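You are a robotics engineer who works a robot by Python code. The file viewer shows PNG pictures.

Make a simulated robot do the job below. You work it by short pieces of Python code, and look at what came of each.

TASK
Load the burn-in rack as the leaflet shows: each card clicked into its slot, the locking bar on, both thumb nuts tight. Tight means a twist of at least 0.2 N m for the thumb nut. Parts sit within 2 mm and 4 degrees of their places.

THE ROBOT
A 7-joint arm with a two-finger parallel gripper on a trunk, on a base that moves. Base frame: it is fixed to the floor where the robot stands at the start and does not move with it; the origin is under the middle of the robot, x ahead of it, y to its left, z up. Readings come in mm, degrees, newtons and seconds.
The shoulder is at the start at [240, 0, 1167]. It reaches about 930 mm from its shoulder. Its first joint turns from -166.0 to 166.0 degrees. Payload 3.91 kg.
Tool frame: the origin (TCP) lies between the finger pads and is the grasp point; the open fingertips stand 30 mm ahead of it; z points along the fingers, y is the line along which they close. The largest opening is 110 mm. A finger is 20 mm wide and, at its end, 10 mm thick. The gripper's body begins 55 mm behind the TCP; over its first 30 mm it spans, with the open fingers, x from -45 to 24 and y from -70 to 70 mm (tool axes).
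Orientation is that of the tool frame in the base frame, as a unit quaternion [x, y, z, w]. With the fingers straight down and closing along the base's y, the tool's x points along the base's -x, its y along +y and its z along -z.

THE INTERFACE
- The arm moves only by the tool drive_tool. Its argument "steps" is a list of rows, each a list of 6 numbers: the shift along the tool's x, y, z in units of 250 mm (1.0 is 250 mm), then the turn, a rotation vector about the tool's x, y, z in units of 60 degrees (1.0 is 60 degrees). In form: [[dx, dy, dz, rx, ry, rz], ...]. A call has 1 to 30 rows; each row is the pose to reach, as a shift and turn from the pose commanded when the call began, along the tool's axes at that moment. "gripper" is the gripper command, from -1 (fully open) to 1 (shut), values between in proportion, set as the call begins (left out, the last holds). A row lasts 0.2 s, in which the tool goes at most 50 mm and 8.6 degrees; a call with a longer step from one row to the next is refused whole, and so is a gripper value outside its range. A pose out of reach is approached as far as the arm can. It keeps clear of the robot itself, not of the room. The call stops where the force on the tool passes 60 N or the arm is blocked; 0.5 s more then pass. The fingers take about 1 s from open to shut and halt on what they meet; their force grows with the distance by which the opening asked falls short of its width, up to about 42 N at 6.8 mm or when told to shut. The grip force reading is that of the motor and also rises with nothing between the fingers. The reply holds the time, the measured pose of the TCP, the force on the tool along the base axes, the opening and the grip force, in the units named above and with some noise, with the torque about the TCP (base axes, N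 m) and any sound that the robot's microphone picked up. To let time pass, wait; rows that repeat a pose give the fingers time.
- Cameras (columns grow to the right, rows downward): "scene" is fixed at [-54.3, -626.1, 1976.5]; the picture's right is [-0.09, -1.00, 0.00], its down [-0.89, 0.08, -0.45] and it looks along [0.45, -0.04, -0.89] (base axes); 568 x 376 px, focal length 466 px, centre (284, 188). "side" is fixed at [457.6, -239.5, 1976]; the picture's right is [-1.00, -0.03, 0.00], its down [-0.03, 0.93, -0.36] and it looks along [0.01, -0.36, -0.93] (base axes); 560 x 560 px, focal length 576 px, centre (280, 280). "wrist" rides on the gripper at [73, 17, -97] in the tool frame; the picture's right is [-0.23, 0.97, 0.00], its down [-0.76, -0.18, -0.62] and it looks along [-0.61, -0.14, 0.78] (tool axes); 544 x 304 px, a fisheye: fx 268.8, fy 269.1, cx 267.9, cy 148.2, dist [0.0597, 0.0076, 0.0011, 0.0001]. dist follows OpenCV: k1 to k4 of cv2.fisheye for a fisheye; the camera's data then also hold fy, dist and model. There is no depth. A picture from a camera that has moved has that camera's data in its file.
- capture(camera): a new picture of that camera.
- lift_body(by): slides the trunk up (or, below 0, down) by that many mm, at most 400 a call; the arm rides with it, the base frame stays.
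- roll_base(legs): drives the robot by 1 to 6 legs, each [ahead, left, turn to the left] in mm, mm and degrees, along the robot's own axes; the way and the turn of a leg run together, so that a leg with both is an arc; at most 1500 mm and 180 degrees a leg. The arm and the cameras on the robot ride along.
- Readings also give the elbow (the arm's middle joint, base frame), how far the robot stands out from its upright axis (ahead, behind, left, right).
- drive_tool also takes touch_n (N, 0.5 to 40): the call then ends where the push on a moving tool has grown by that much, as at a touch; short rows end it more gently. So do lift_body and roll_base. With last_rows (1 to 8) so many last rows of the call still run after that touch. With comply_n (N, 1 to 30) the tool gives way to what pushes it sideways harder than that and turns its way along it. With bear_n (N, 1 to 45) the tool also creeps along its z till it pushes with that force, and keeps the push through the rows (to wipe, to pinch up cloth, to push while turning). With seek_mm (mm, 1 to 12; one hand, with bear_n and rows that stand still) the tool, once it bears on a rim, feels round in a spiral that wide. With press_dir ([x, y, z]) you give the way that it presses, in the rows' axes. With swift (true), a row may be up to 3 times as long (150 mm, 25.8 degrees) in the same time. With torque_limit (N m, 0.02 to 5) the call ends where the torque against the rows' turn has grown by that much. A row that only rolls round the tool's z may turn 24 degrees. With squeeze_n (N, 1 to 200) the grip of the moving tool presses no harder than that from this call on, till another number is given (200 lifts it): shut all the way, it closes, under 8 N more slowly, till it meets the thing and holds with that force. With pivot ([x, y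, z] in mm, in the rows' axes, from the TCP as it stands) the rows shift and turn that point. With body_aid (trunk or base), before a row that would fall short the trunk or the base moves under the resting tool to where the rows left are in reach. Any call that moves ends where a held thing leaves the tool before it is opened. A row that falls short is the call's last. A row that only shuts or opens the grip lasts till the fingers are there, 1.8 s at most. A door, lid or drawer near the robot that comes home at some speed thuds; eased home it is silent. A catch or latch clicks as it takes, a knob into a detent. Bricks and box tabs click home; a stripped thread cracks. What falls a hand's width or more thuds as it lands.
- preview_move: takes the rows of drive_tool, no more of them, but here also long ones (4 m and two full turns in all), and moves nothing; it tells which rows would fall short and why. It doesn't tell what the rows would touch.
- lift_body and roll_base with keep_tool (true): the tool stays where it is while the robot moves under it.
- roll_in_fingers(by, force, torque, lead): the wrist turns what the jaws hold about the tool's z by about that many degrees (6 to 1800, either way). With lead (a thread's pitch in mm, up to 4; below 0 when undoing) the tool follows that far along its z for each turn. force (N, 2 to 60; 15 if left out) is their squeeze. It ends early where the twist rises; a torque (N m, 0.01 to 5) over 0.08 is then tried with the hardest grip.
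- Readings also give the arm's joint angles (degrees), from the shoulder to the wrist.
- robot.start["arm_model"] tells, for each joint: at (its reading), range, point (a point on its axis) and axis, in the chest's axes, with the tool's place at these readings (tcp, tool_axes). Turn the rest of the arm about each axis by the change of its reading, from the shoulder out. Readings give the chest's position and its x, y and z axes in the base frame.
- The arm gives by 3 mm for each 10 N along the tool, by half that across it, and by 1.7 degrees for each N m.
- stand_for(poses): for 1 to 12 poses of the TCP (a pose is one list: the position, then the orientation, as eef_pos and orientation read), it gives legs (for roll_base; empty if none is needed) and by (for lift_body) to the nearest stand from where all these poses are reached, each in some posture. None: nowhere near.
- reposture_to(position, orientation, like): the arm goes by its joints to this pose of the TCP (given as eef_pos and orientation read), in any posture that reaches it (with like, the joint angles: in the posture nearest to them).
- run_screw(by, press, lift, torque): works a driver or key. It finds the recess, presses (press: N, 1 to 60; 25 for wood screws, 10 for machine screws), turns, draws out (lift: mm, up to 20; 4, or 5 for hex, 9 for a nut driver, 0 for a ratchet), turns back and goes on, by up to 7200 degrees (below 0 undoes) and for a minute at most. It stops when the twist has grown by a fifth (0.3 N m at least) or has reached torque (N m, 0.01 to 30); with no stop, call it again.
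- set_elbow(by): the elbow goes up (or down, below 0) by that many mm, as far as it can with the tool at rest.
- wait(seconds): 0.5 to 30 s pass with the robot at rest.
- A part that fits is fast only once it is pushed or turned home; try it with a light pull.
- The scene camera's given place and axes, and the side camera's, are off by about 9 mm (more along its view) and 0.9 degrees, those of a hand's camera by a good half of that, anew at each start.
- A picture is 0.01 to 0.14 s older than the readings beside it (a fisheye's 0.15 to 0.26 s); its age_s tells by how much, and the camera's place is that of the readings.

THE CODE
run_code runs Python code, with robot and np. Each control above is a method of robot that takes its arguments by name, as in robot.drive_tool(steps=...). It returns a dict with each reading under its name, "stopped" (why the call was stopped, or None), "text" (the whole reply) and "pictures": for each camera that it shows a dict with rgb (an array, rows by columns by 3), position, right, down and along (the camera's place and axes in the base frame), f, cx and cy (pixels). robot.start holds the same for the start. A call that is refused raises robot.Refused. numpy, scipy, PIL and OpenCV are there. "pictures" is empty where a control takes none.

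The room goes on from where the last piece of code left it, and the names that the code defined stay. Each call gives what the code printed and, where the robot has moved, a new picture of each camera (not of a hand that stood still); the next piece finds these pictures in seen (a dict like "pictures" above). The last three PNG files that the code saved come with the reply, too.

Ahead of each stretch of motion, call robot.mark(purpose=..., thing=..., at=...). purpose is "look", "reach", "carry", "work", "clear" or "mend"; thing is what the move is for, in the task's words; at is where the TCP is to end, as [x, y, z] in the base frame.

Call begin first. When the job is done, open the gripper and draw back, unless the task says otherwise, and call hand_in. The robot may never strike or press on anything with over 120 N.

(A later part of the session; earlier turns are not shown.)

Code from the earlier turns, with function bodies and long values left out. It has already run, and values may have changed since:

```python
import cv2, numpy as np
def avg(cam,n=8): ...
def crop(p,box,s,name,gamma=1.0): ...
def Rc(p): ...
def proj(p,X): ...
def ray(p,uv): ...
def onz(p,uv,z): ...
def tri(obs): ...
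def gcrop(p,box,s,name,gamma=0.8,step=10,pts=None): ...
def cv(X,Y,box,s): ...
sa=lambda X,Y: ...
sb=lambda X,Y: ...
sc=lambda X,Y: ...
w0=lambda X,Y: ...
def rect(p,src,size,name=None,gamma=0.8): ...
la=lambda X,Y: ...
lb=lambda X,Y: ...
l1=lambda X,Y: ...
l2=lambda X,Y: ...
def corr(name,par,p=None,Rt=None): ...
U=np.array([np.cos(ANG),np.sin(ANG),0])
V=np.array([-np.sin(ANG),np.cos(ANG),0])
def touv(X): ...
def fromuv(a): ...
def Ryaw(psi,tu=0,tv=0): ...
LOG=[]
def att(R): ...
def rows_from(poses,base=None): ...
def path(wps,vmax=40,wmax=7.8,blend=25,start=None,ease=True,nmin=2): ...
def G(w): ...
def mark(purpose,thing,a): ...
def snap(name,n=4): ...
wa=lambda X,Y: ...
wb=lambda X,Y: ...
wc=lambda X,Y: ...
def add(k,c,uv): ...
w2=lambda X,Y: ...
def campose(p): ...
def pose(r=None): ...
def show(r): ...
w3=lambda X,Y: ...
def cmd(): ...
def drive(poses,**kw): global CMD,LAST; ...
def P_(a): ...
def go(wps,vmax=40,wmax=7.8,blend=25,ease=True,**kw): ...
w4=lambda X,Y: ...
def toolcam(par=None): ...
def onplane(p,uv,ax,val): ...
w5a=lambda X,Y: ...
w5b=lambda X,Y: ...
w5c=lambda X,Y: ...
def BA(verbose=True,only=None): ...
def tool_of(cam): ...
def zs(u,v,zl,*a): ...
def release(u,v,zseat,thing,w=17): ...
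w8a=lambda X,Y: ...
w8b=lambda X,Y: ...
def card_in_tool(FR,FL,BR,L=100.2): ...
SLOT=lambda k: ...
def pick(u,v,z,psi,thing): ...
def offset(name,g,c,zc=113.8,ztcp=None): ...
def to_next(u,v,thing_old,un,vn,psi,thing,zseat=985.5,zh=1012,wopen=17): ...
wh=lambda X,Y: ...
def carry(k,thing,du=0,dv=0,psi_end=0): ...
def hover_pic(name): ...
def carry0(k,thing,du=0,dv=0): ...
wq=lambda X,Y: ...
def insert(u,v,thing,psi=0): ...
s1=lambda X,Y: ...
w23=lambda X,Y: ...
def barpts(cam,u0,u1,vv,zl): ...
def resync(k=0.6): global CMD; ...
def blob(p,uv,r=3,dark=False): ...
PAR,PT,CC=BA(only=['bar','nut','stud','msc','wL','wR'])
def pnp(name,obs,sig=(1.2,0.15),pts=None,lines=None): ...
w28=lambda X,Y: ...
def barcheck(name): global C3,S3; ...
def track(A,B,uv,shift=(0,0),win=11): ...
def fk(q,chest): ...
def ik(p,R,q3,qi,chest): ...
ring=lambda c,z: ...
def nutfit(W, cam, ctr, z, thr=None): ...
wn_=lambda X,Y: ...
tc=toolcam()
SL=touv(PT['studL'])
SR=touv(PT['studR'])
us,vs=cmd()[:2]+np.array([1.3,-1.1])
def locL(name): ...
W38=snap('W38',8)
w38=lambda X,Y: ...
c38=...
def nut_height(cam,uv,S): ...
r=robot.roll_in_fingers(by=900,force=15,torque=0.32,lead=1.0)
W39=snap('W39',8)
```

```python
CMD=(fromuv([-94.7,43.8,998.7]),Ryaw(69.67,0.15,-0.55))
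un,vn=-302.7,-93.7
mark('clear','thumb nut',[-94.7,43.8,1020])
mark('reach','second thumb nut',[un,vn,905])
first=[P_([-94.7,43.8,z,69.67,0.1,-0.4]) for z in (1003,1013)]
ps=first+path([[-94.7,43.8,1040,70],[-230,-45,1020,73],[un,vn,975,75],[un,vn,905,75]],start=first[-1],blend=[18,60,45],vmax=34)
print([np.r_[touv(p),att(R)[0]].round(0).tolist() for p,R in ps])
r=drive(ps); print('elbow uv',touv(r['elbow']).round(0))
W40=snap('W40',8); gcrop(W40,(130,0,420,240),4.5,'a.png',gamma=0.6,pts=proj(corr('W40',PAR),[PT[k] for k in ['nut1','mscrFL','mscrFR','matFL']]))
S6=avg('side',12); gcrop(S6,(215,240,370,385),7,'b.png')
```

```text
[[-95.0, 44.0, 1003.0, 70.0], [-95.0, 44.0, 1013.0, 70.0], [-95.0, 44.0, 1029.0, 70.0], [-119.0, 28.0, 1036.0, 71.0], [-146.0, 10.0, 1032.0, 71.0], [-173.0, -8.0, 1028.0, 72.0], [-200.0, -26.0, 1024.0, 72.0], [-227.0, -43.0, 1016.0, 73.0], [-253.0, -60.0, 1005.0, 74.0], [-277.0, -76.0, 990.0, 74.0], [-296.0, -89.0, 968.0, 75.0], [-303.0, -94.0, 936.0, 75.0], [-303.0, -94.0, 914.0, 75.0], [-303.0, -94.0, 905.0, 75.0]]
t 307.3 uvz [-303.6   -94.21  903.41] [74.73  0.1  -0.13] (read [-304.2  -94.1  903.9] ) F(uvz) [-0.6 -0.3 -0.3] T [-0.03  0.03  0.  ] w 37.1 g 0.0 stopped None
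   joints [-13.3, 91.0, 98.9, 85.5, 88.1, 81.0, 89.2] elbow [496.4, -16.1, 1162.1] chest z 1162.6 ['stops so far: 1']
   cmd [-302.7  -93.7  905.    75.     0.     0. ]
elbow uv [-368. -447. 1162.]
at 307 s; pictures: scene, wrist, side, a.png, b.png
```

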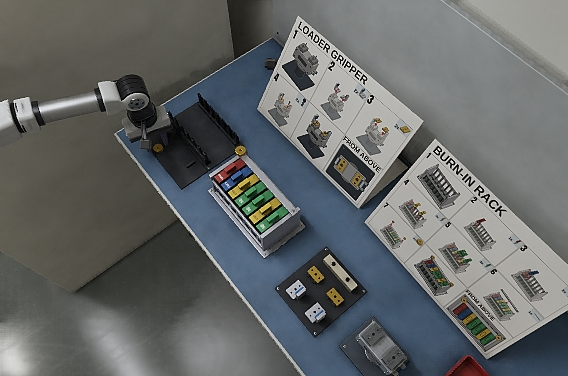

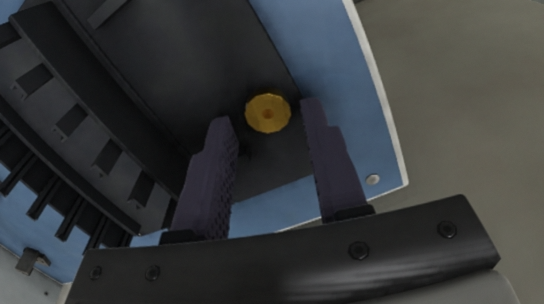

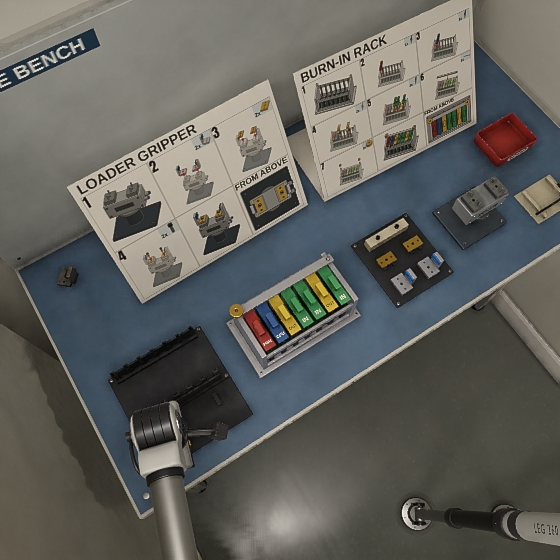

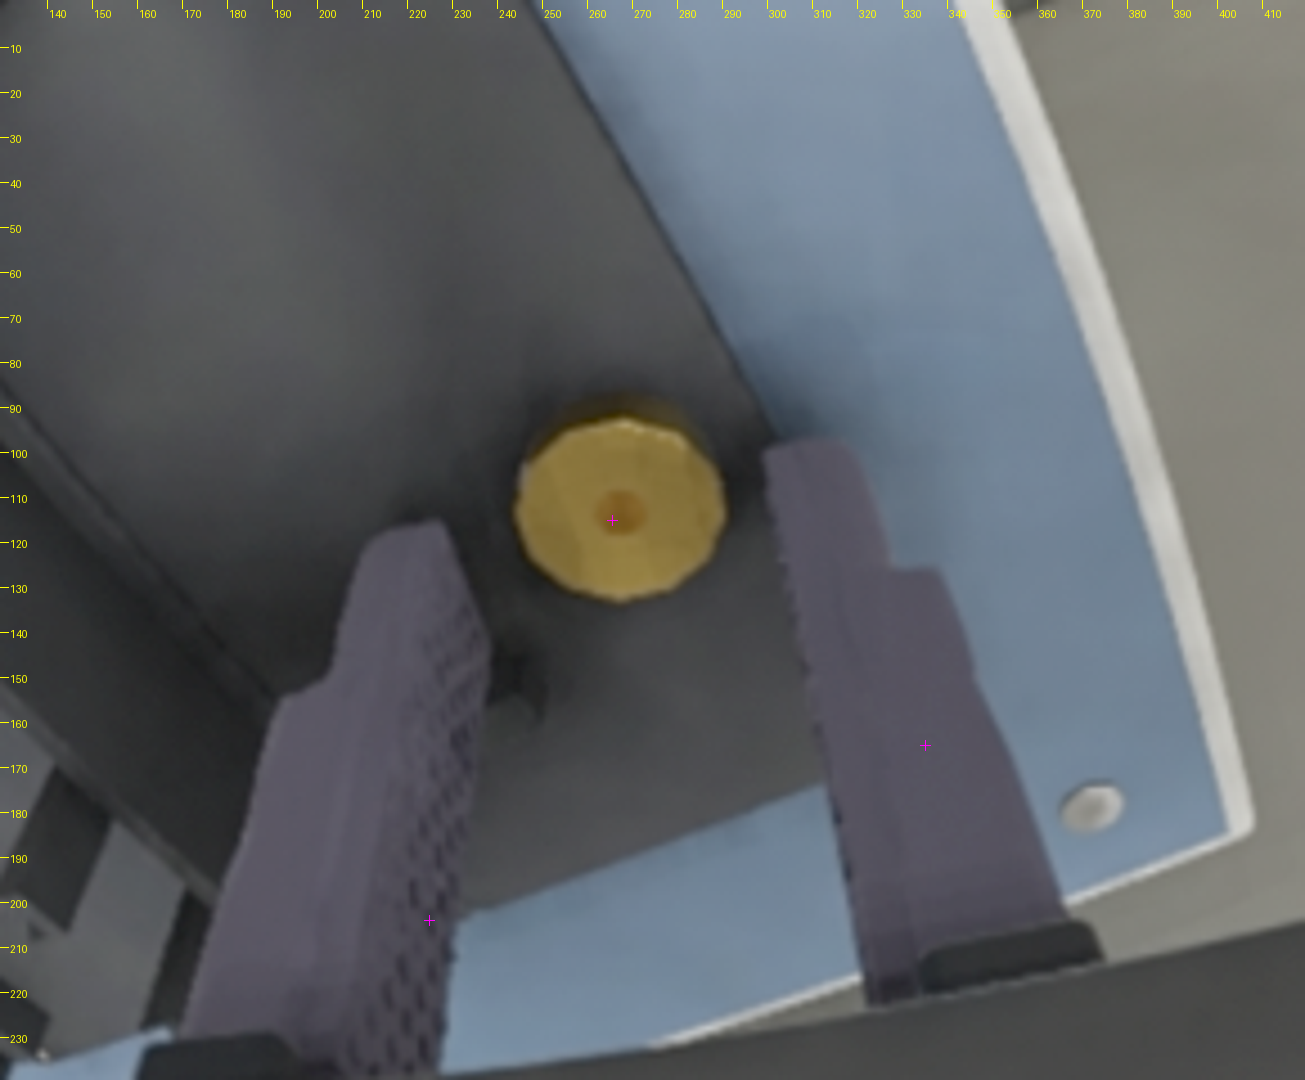

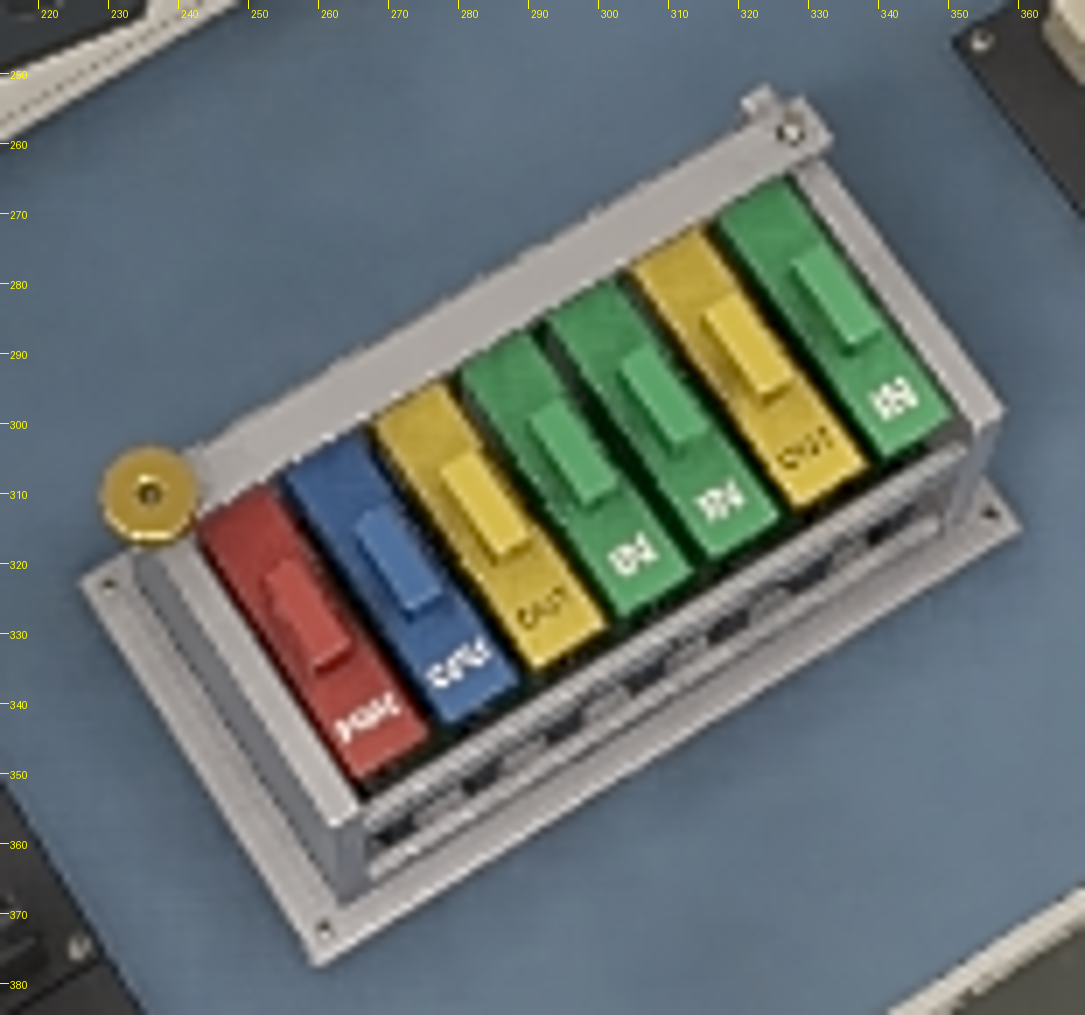

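```python
zt=904.0-869.3
n=onplane(tc,w2(620,512),2,zt); print('nut in tool',n.round(2))
e=Ryaw(75)@np.r_[n[:2],0]
un,vn=cmd()[:2]+0.7*np.array([e@U,e@V]); zg=891.3; print(un,vn)
mark('reach','second thumb nut',[un,vn,zg])
r=drive(zs(un,vn,[901,896.5,893,zg+0.4,zg],75),touch_n=4)
if not r['stopped']:
    r=drive([CMD],gripper=1)
    W41=snap('W41',8); gcrop(W41,(200,60,350,240),5,'b.png',gamma=0.6)
    if 21<r['gripper_width']<26:
        resync(0.5); c0=cmd(); us,vs=SR[0],SR[1]
        mark('carry','second thumb nut',[us,vs,1013])
        up=zs(c0[0],c0[1],[c0[2]+3,c0[2]+12,c0[2]+30,c0[2]+58],75)
        ps=up+path([[c0[0],c0[1],1040,75],[us,vs,1040,90],[us,vs,1022,90]],start=up[-1],blend=[70,18],vmax=38,ease=False)+zs(us,vs,[1016,1013.5,1013],90)
        print([np.r_[touv(p),att(R)[0]].round(0).tolist() for p,R in ps])
        r=drive(ps); print('elbow uv',touv(r['elbow']).round(0))
        W42=snap('W42',10); gcrop(W42,(170,0,480,240),4.2,'a.png',gamma=0.6,pts=proj(corr('W42',PAR),[PT[k] for k in PT]))
```

```text
nut in tool [ 1.41  0.54 34.7 ]
-301.8453007229183 -94.31694263907272
t 308.6 uvz [-300.7   -93.84  891.62] [74.72  0.12 -0.13] (read [-302.4  -93.8  890. ] ) F(uvz) [-1.3 -0.2  0. ] T [0.01 0.01 0.01] w 37.1 g 0.0 stopped None
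   joints [-13.1, 90.0, 99.9, 85.4, 89.1, 80.0, 88.8] elbow [498.5, -18.4, 1157.8] chest z 1162.6 ['stops so far: 1']
   cmd [-301.85  -94.32  891.3    75.      0.      0.  ]
t 309.4 uvz [-300.8   -93.82  891.52] [74.72  0.1  -0.13] (read [-302.4  -93.8  889.9] ) F(uvz) [ 0.5  0.  -0.1] T [0.01 0.03 0.  ] w 23.1 g 41.5 stopped None
   joints [-13.1, 90.0, 99.9, 85.4, 89.1, 80.0, 88.9] elbow [498.5, -18.4, 1157.8] chest z 1162.5 ['mean force: [-0.06, -0.02, 0.08]', 'stops so far: 1']
   cmd [-301.85  -94.32  891.3    75.      0.      0.  ]
   resync [-301.71  -94.06  891.01   75.      0.      0.  ]
[[-302.0, -94.0, 894.0, 75.0], [-302.0, -94.0, 903.0, 75.0], [-302.0, -94.0, 921.0, 75.0], [-302.0, -94.0, 949.0, 75.0], [-302.0, -94.0, 986.0, 75.0], [-293.0, -91.0, 1021.0, 75.0], [-263.0, -81.0, 1037.0, 76.0], [-228.0, -69.0, 1040.0, 78.0], [-192.0, -57.0, 1040.0, 79.0], [-157.0, -45.0, 1040.0, 80.0], [-122.0, -33.0, 1040.0, 82.0], [-87.0, -22.0, 1040.0, 83.0], [-52.0, -10.0, 1040.0, 84.0], [-17.0, 2.0, 1040.0, 85.0], [18.0, 14.0, 1040.0, 87.0], [53.0, 26.0, 1040.0, 88.0], [88.0, 38.0, 1040.0, 89.0], [111.0, 45.0, 1022.0, 90.0], [111.0, 45.0, 1016.0, 90.0], [111.0, 45.0, 1014.0, 90.0], [111.0, 45.0, 1013.0, 90.0]]
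t 313.9 uvz [ 111.6    44.69 1013.71] [89.72  0.11 -0.34] (read [ 111.2   44.5 1013.3] ) F(uvz) [-0.2  0.5 -0.1] T [-0.03 -0.01  0.02] w 23.0 g 42.0 stopped None
   joints [41.8, 98.4, 96.1, 54.9, 79.5, 89.5, 49.8] elbow [383.6, -330.3, 1211.0] chest z 1162.5 ['stops so far: 1']
   cmd [ 110.81   45.2  1013.     90.      0.      0.  ]
elbow uv [ -98. -251. 1211.]
at 314 s; pictures: scene, wrist, side, b.png, a.png
```

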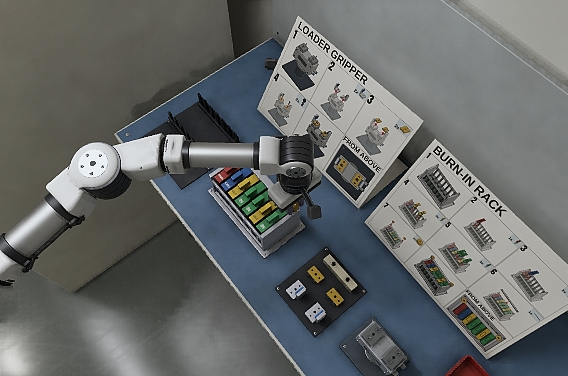

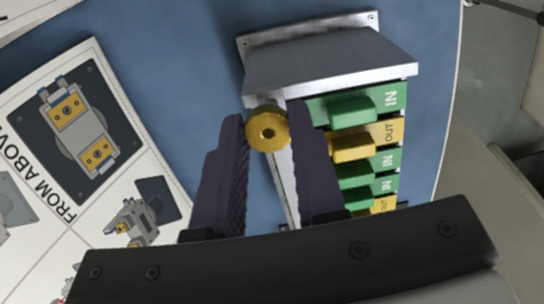

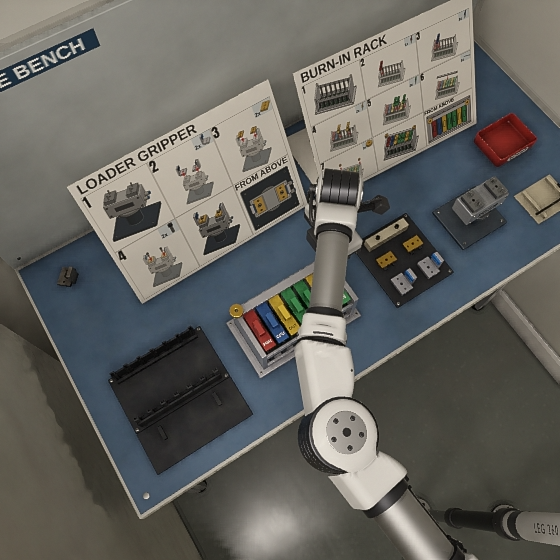

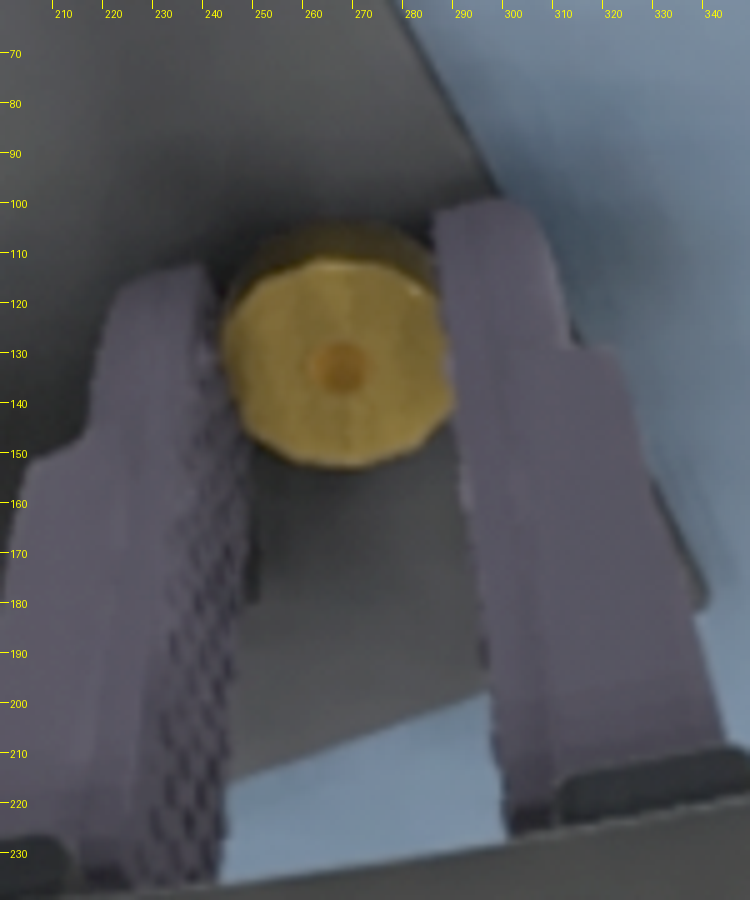

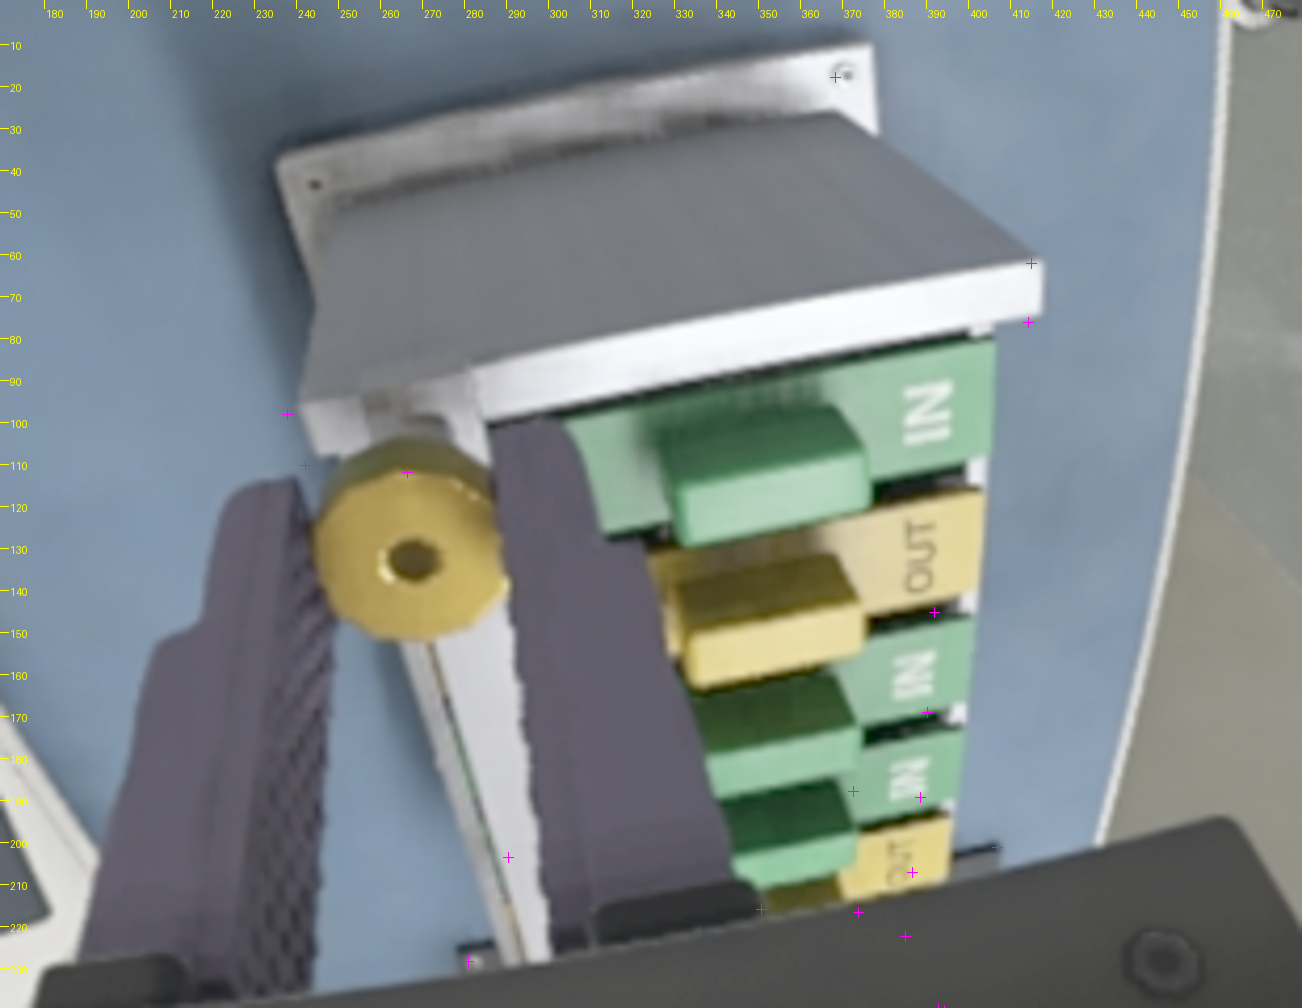

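```python
c42,p42,R42=pnp('W42',[('wRfr',w28(1044,259)),('wRfl',w28(1043,314)),('wRbr',w28(299,403)),('wRbl',w28(316,456)),('scrFR',w28(846,74)),('matFR',w28(1000,843)),('mscrBR',w28(475,962))])
for z in (20,20.7,21.5): print(onplane(tc,w28(415,560),2,z).round(2))
NT2=onplane(tc,w28(415,560),2,20.9)
nb=touv(p42+R42@(NT2+[0,0,14])); print('nut bottom',nb.round(2),'stud',SR.round(2),'offset',(SR-nb).round(2))
print('bar',[touv(onz(c42,w28(*xy),963.8)).round(1) for xy in [(360,398),(475,380),(487,430),(420,412)]])
gcrop(W42,(240,80,300,160),14,'a.png',gamma=0.7,pts=proj(c42,[fromuv([SR[0]+3.4*np.cos(t),SR[1]+3.4*np.sin(t),963.8]) for t in np.radians(np.arange(0,360,45))]))
```

```text
W42 tool [ 110.5    46.78 1013.74] [89.82  0.17 -0.36] res [[0.0, -0.8], [-0.4, 0.4], [0.1, 0.4], [0.2, 0.2], [-0.1, -0.4], [0.6, 0.6], [-0.5, -0.6]]
[-1.63  0.24 20.  ]
[-2.11  0.13 20.7 ]
[-2.66  0.   21.5 ]
nut bottom [108.47  46.79 978.83] stud [110.81  45.2  973.2 ] offset [ 2.34 -1.59 -5.63]
bar [array([118. ,  52.3, 963.8]), array([116.8,  35.8, 963.8]), array([108.5,  35.8, 963.8]), array([113.7,  44.5, 963.8])]
at 314 s; pictures: a.png
```

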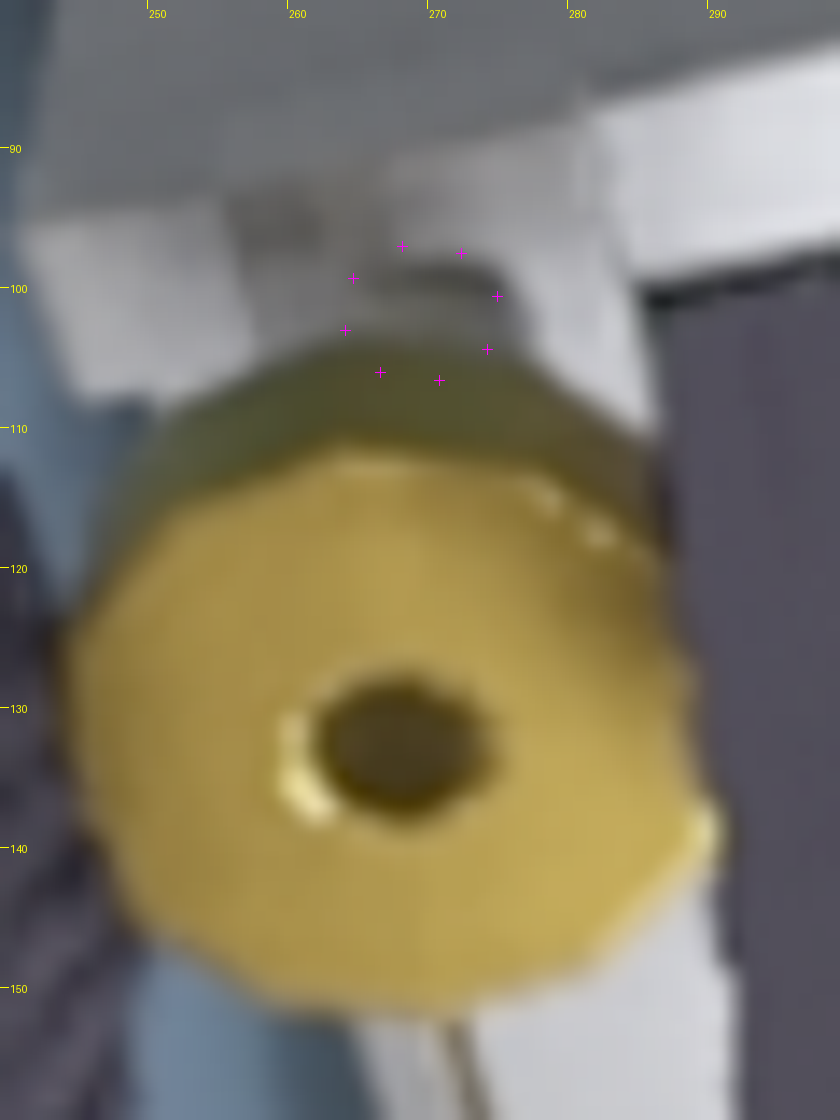

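```python
CMD=(CMD[0],Ryaw(89.85,0.12,-0.28))
us,vs=cmd()[:2]+np.array([1.8,-1.7])
mark('carry','second thumb nut',[us,vs,1003])
r=drive(zs(us,vs,[1012.5,1011.5,1010.5,1009.5,1008.5,1007.5,1006.5,1005.5,1004.5,1003.5,1002.5,1001.5,1000.5,999.5],90),touch_n=3)
W43=snap('W43',10); gcrop(W43,(170,0,480,240),4.2,'a.png',gamma=0.6,pts=proj(corr('W43',PAR),[PT[k] for k in ['wRfr','wRfl','wRbr','scrFR','matFR']]))
```

```text
t 316.9 uvz [ 113.14   42.79 1002.63] [89.67  0.16  0.22] (read [ 113.3   43.7 1001.3] ) F(uvz) [ 2.1 -1.8  0.8] T [ 0.05 -0.08 -0.04] w 23.0 g 42.2 stopped None
   joints [41.9, 97.7, 96.7, 55.4, 80.1, 88.9, 49.3] elbow [382.5, -329.3, 1209.8] chest z 1162.6 ['stops so far: 1']
   cmd [112.61  43.5  999.5   90.     0.     0.  ]
at 317 s; pictures: scene, wrist, side, a.png
```

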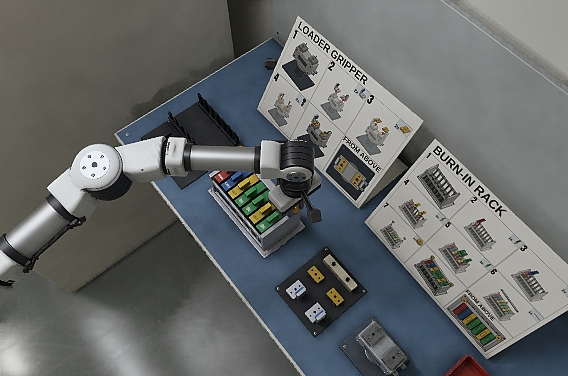

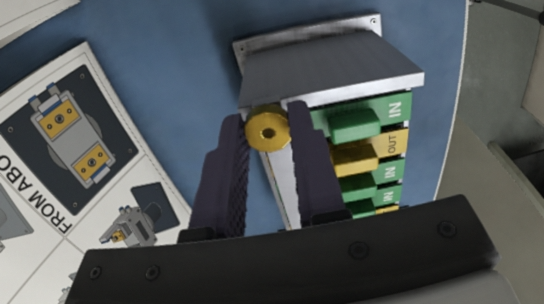

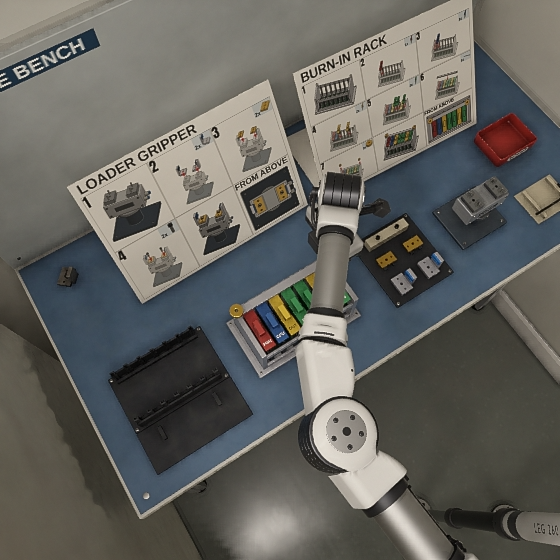

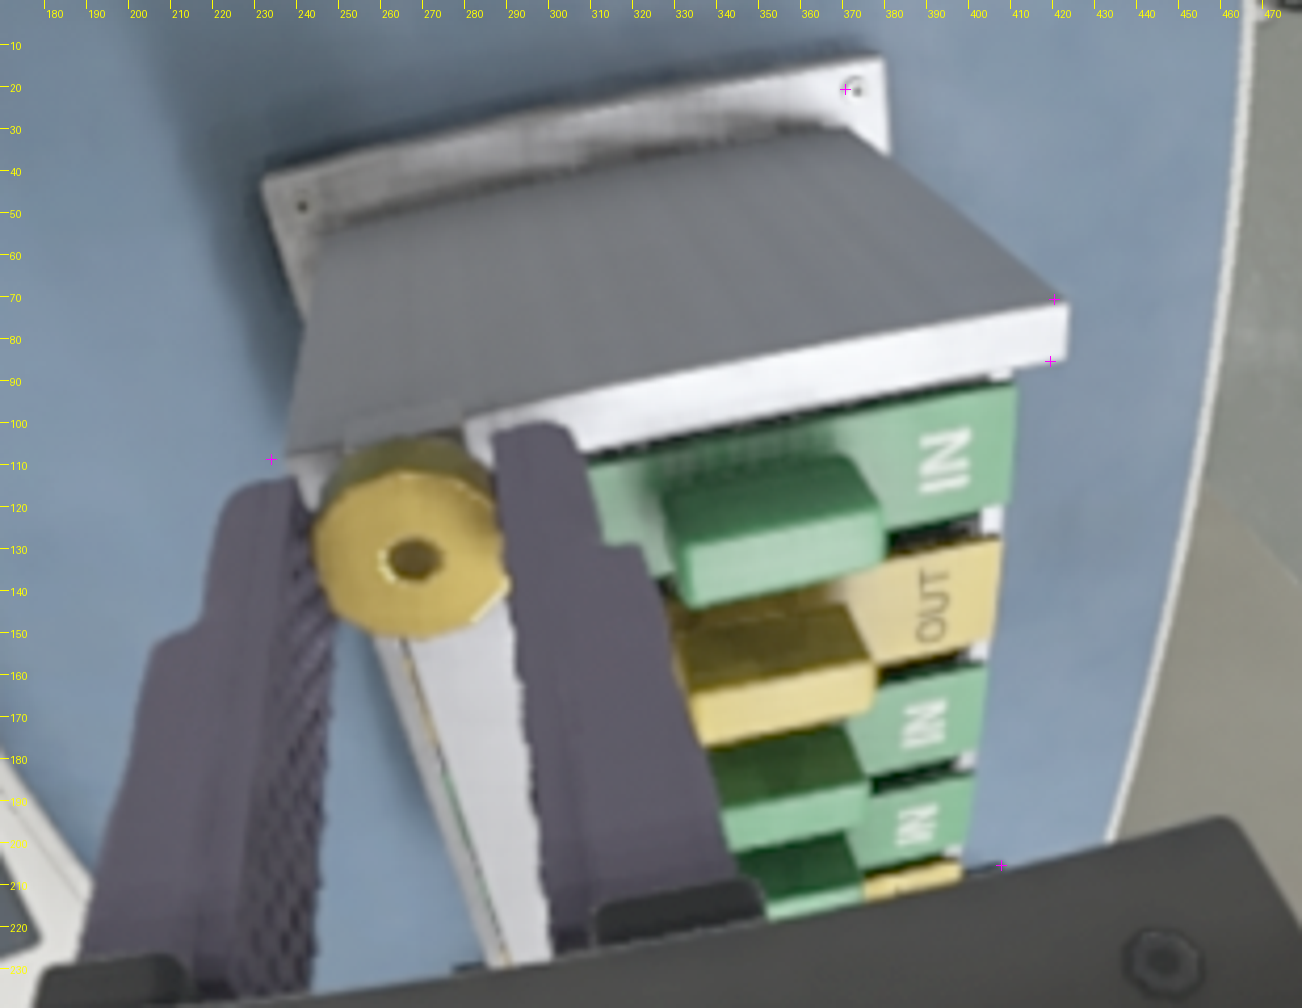

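```python
c43,p43,R43=pnp('W43',[('wRfr',w28(1070,302)),('wRfl',w28(1066,359)),('wRbr',w28(285,454)),('scrFR',w28(856,89))])
print('nut top',touv(p43+R43@NT2).round(2))
piv=np.r_[NT2[:2],0]; axis=CMD[0]+CMD[1]@piv+0.3*U-0.3*V
mark('work','second thumb nut',[SR[0],SR[1],998])
ps=[]
for i,psi in enumerate(np.linspace(90,-10,13)[1:]):
    R=Ryaw(psi); p=axis-R@piv; p[2]=999.2-0.6*min(1,i/6); ps.append((p,R))
r=drive(ps,torque_limit=0.15)
W44=snap('W44',6); gcrop(W44,(170,30,380,220),5.5,'a.png',gamma=0.7)
```

```text
W43 tool [ 112.88   44.94 1002.3 ] [89.79  0.26  0.2 ] res [[-0.1, -0.8], [-0.2, 0.3], [0.0, 0.4], [0.3, -0.1]]
nut top [110.56  44.94 981.41]
t 319.7 uvz [ 110.49   41.93 1002.23] [-9.47  0.33 -0.06] (read [ 111.6   42.6 1002.9] ) F(uvz) [0.9 3.  4. ] T [ 0.11 -0.12  0.  ] w 23.0 g 41.6 stopped None
   joints [41.2, 96.1, 93.5, 56.2, 83.1, 90.3, 147.9] elbow [386.5, -327.2, 1197.5] chest z 1162.6 ['stops so far: 1']
   cmd [110.37  40.88 998.6  -10.     0.     0.  ]
at 320 s; pictures: scene, wrist, side, a.png
```

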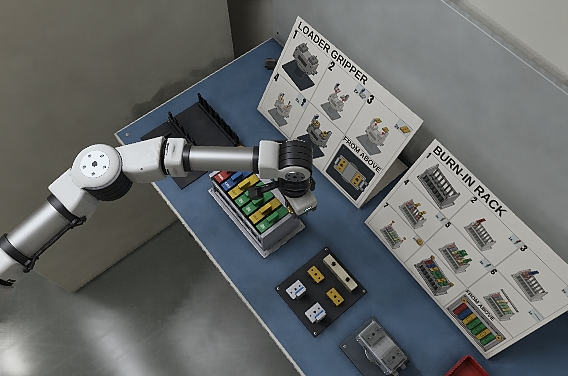

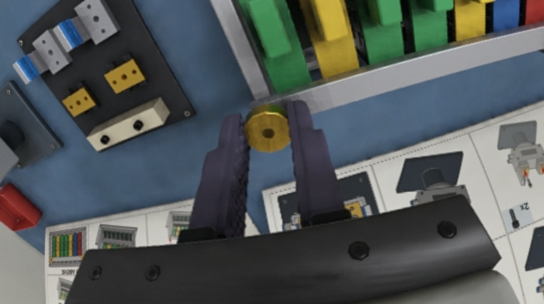

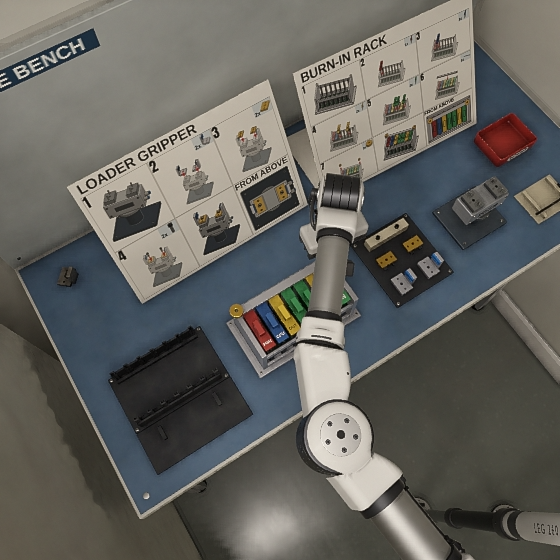

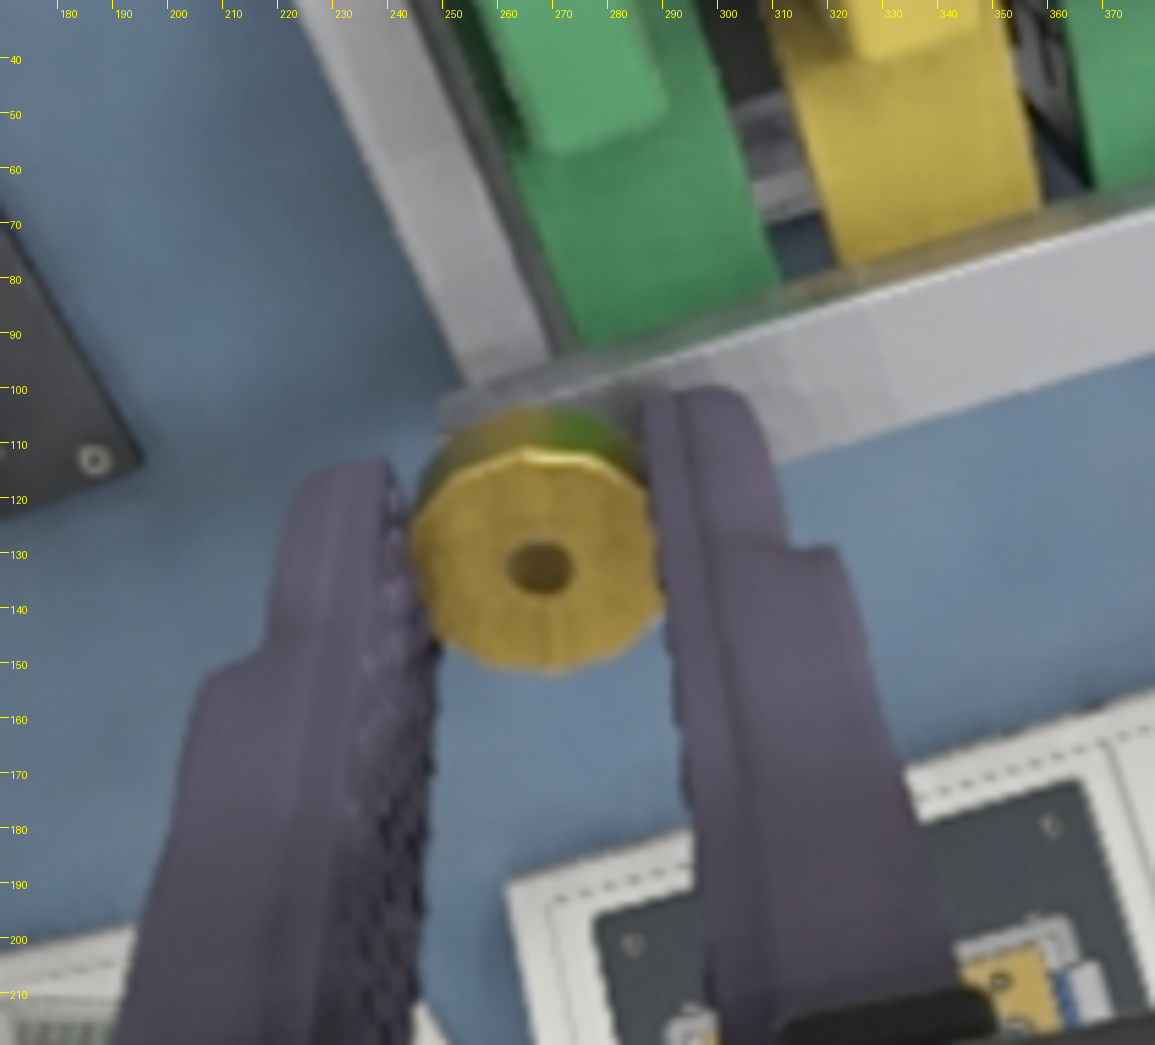

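```python
ua,va=touv(axis)[:2]+np.array([0.1,0.5])
c0=cmd()
ps=[P_([c0[0],c0[1]+0.4,1000,-10])]*3+[P_([ua,va,1000,-10])]+[P_([ua,va,1000,a]) for a in (5,27,50,73,95,110)]
r=drive(ps,gripper=G(35))
W45=snap('W45',6); gcrop(W45,(170,30,380,220),5.5,'b.png',gamma=0.7)
r=robot.roll_in_fingers(by=1600,force=15,torque=0.32,lead=1.0); LAST=r; LOG.append(r); show(r); print(r['text'])
W46=snap('W46',8); gcrop(W46,(170,30,380,220),5.5,'a.png',gamma=0.7)
```

```text
t 322.0 uvz [ 112.01   42.35 1000.03] [110.18  -0.35   0.29] (read [111.9  42.3 999. ] ) F(uvz) [-0.2  0.   0.3] T [-0.01 -0.    0.01] w 35.0 g 0.1 stopped None
   joints [42.0, 97.7, 97.1, 55.3, 79.7, 89.0, 29.0] elbow [381.7, -329.2, 1205.9] chest z 1162.6 ['stops so far: 1']
   cmd [ 110.77   43.6  1000.    110.      0.      0.  ]
t 384.8 uvz [110.43  42.91 996.8 ] [-10.35   0.04   0.09] (read [111.6  42.8 996.7] ) F(uvz) [-0.2  0.5 -0.1] T [ 0.01 -0.01  0.01] w 38.4 g 0.1 stopped None
   joints [41.5, 95.2, 92.6, 55.8, 84.3, 90.7, 148.9] elbow [386.6, -330.4, 1193.8] chest z 1162.6 ['mean force: [0.07, 0.19, 0.08]', 'stops so far: 1', 'fingers rolled: 1020.0', 'strokes: 7']
t: 384.8
eef_pos: [377.1, -691.4, 996.7]
orientation: [0.544, 0.839, -0.001, 0.0]
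wrist_force: [0.4, -0.3, -0.1]
mean force: [0.07, 0.19, 0.08]
wrist_torque: [-0.01, 0.0, 0.01]
gripper_width: 38.4
grasp_force: 0.1
joint angles: [41.5, 95.2, 92.6, 55.8, 84.3, 90.7, 148.9]
elbow: [386.6, -330.4, 1193.8]
trunk travel left (down, up): [-678.0, 5.0]
robot x, y, heading: [-101.4, -64.4, 0.1]
stands out: [555.0, 340.0, 340.0, 673.0]
chest position: [40.2, -67.5, 1162.6]
chest axes: [[1.0, 0.0024, 0.0], [-0.0024, 1.0, 0.0], [0.0, 0.0, 1.0]]
stops so far: 1
fingers rolled: 1020.0
strokes: 7
at 385 s; pictures: scene, wrist, side, b.png, a.png
```

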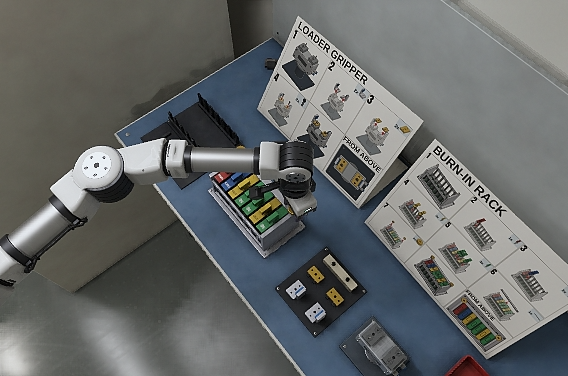

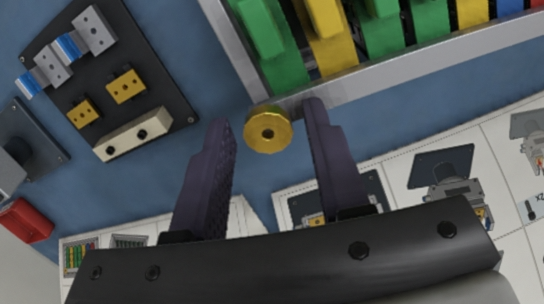

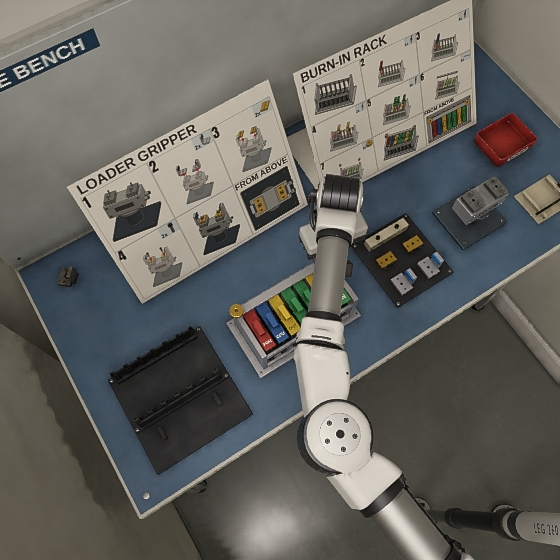

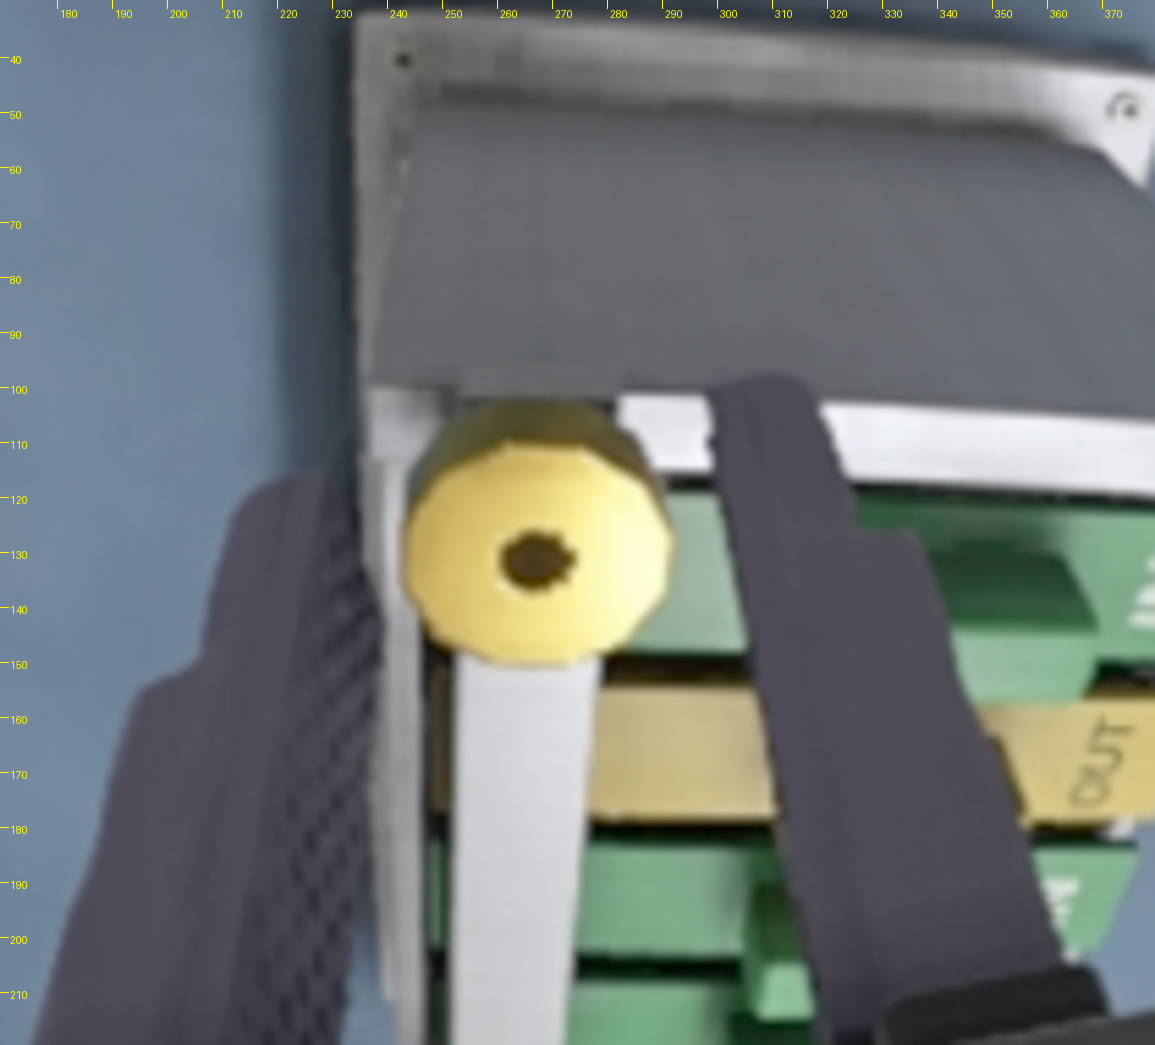

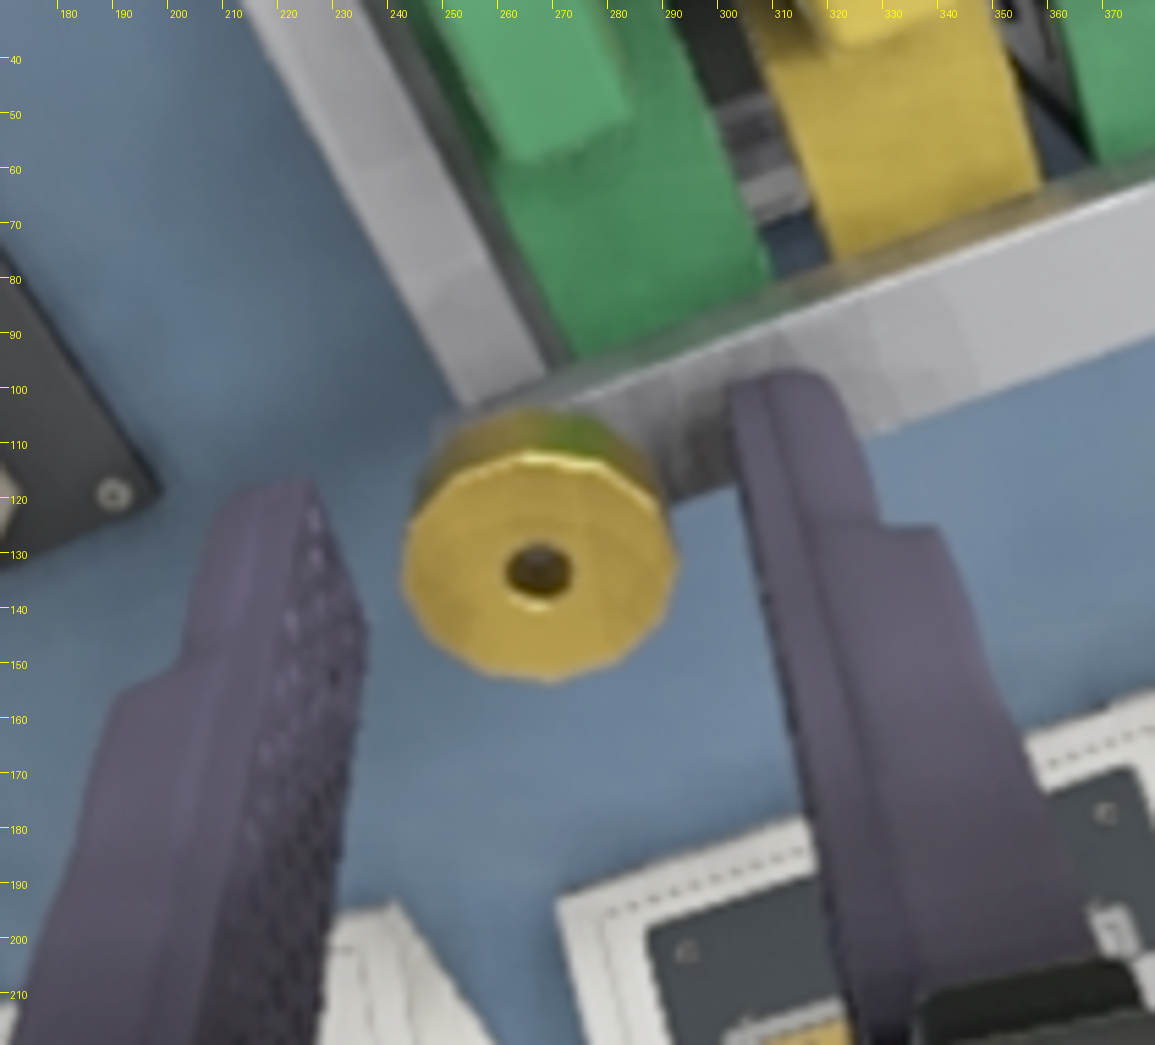

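```python
r=robot.roll_in_fingers(by=700,force=15,torque=0.32,lead=0.8); LAST=r; LOG.append(r); show(r); print(r['text'])
W47=snap('W47',8); gcrop(W47,(170,0,480,240),4.2,'a.png',gamma=0.7)
```

```text
t 438.2 uvz [112.45  43.55 996.63] [97.3   0.06  0.32] (read [112.2  44.  996.7] ) F(uvz) [-0.4  0.1  0. ] T [-0.01  0.01  0.01] w 38.4 g 0.1 stopped it turns too hard, or the strokes slip, at about 0.31 N m
   joints [41.7, 96.5, 95.2, 55.6, 82.0, 89.5, 41.5] elbow [386.3, -331.7, 1202.0] chest z 1162.6 ['mean force: [-0.02, 0.19, 0.21]', 'stops so far: 1', 'fingers rolled: 389.0', 'strokes: 6', 'stopped: it turns too hard, or the strokes slip, at about 0.31 N m']
t: 438.2
eef_pos: [377.3, -692.7, 996.7]
orientation: [-0.355, 0.935, 0.0, 0.002]
wrist_force: [0.4, 0.1, 0.0]
mean force: [-0.02, 0.19, 0.21]
wrist_torque: [0.01, 0.0, 0.01]
gripper_width: 38.4
grasp_force: 0.1
joint angles: [41.7, 96.5, 95.2, 55.6, 82.0, 89.5, 41.5]
elbow: [386.3, -331.7, 1202.0]
trunk travel left (down, up): [-678.0, 5.0]
robot x, y, heading: [-101.4, -64.4, 0.1]
stands out: [555.0, 340.0, 340.0, 684.0]
chest position: [40.2, -67.5, 1162.6]
chest axes: [[1.0, 0.0024, 0.0], [-0.0024, 1.0, 0.0], [0.0, 0.0, 1.0]]
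stops so far: 1
fingers rolled: 389.0
strokes: 6
stopped: it turns too hard, or the strokes slip, at about 0.31 N m
at 438 s; pictures: scene, wrist, side, a.png
```

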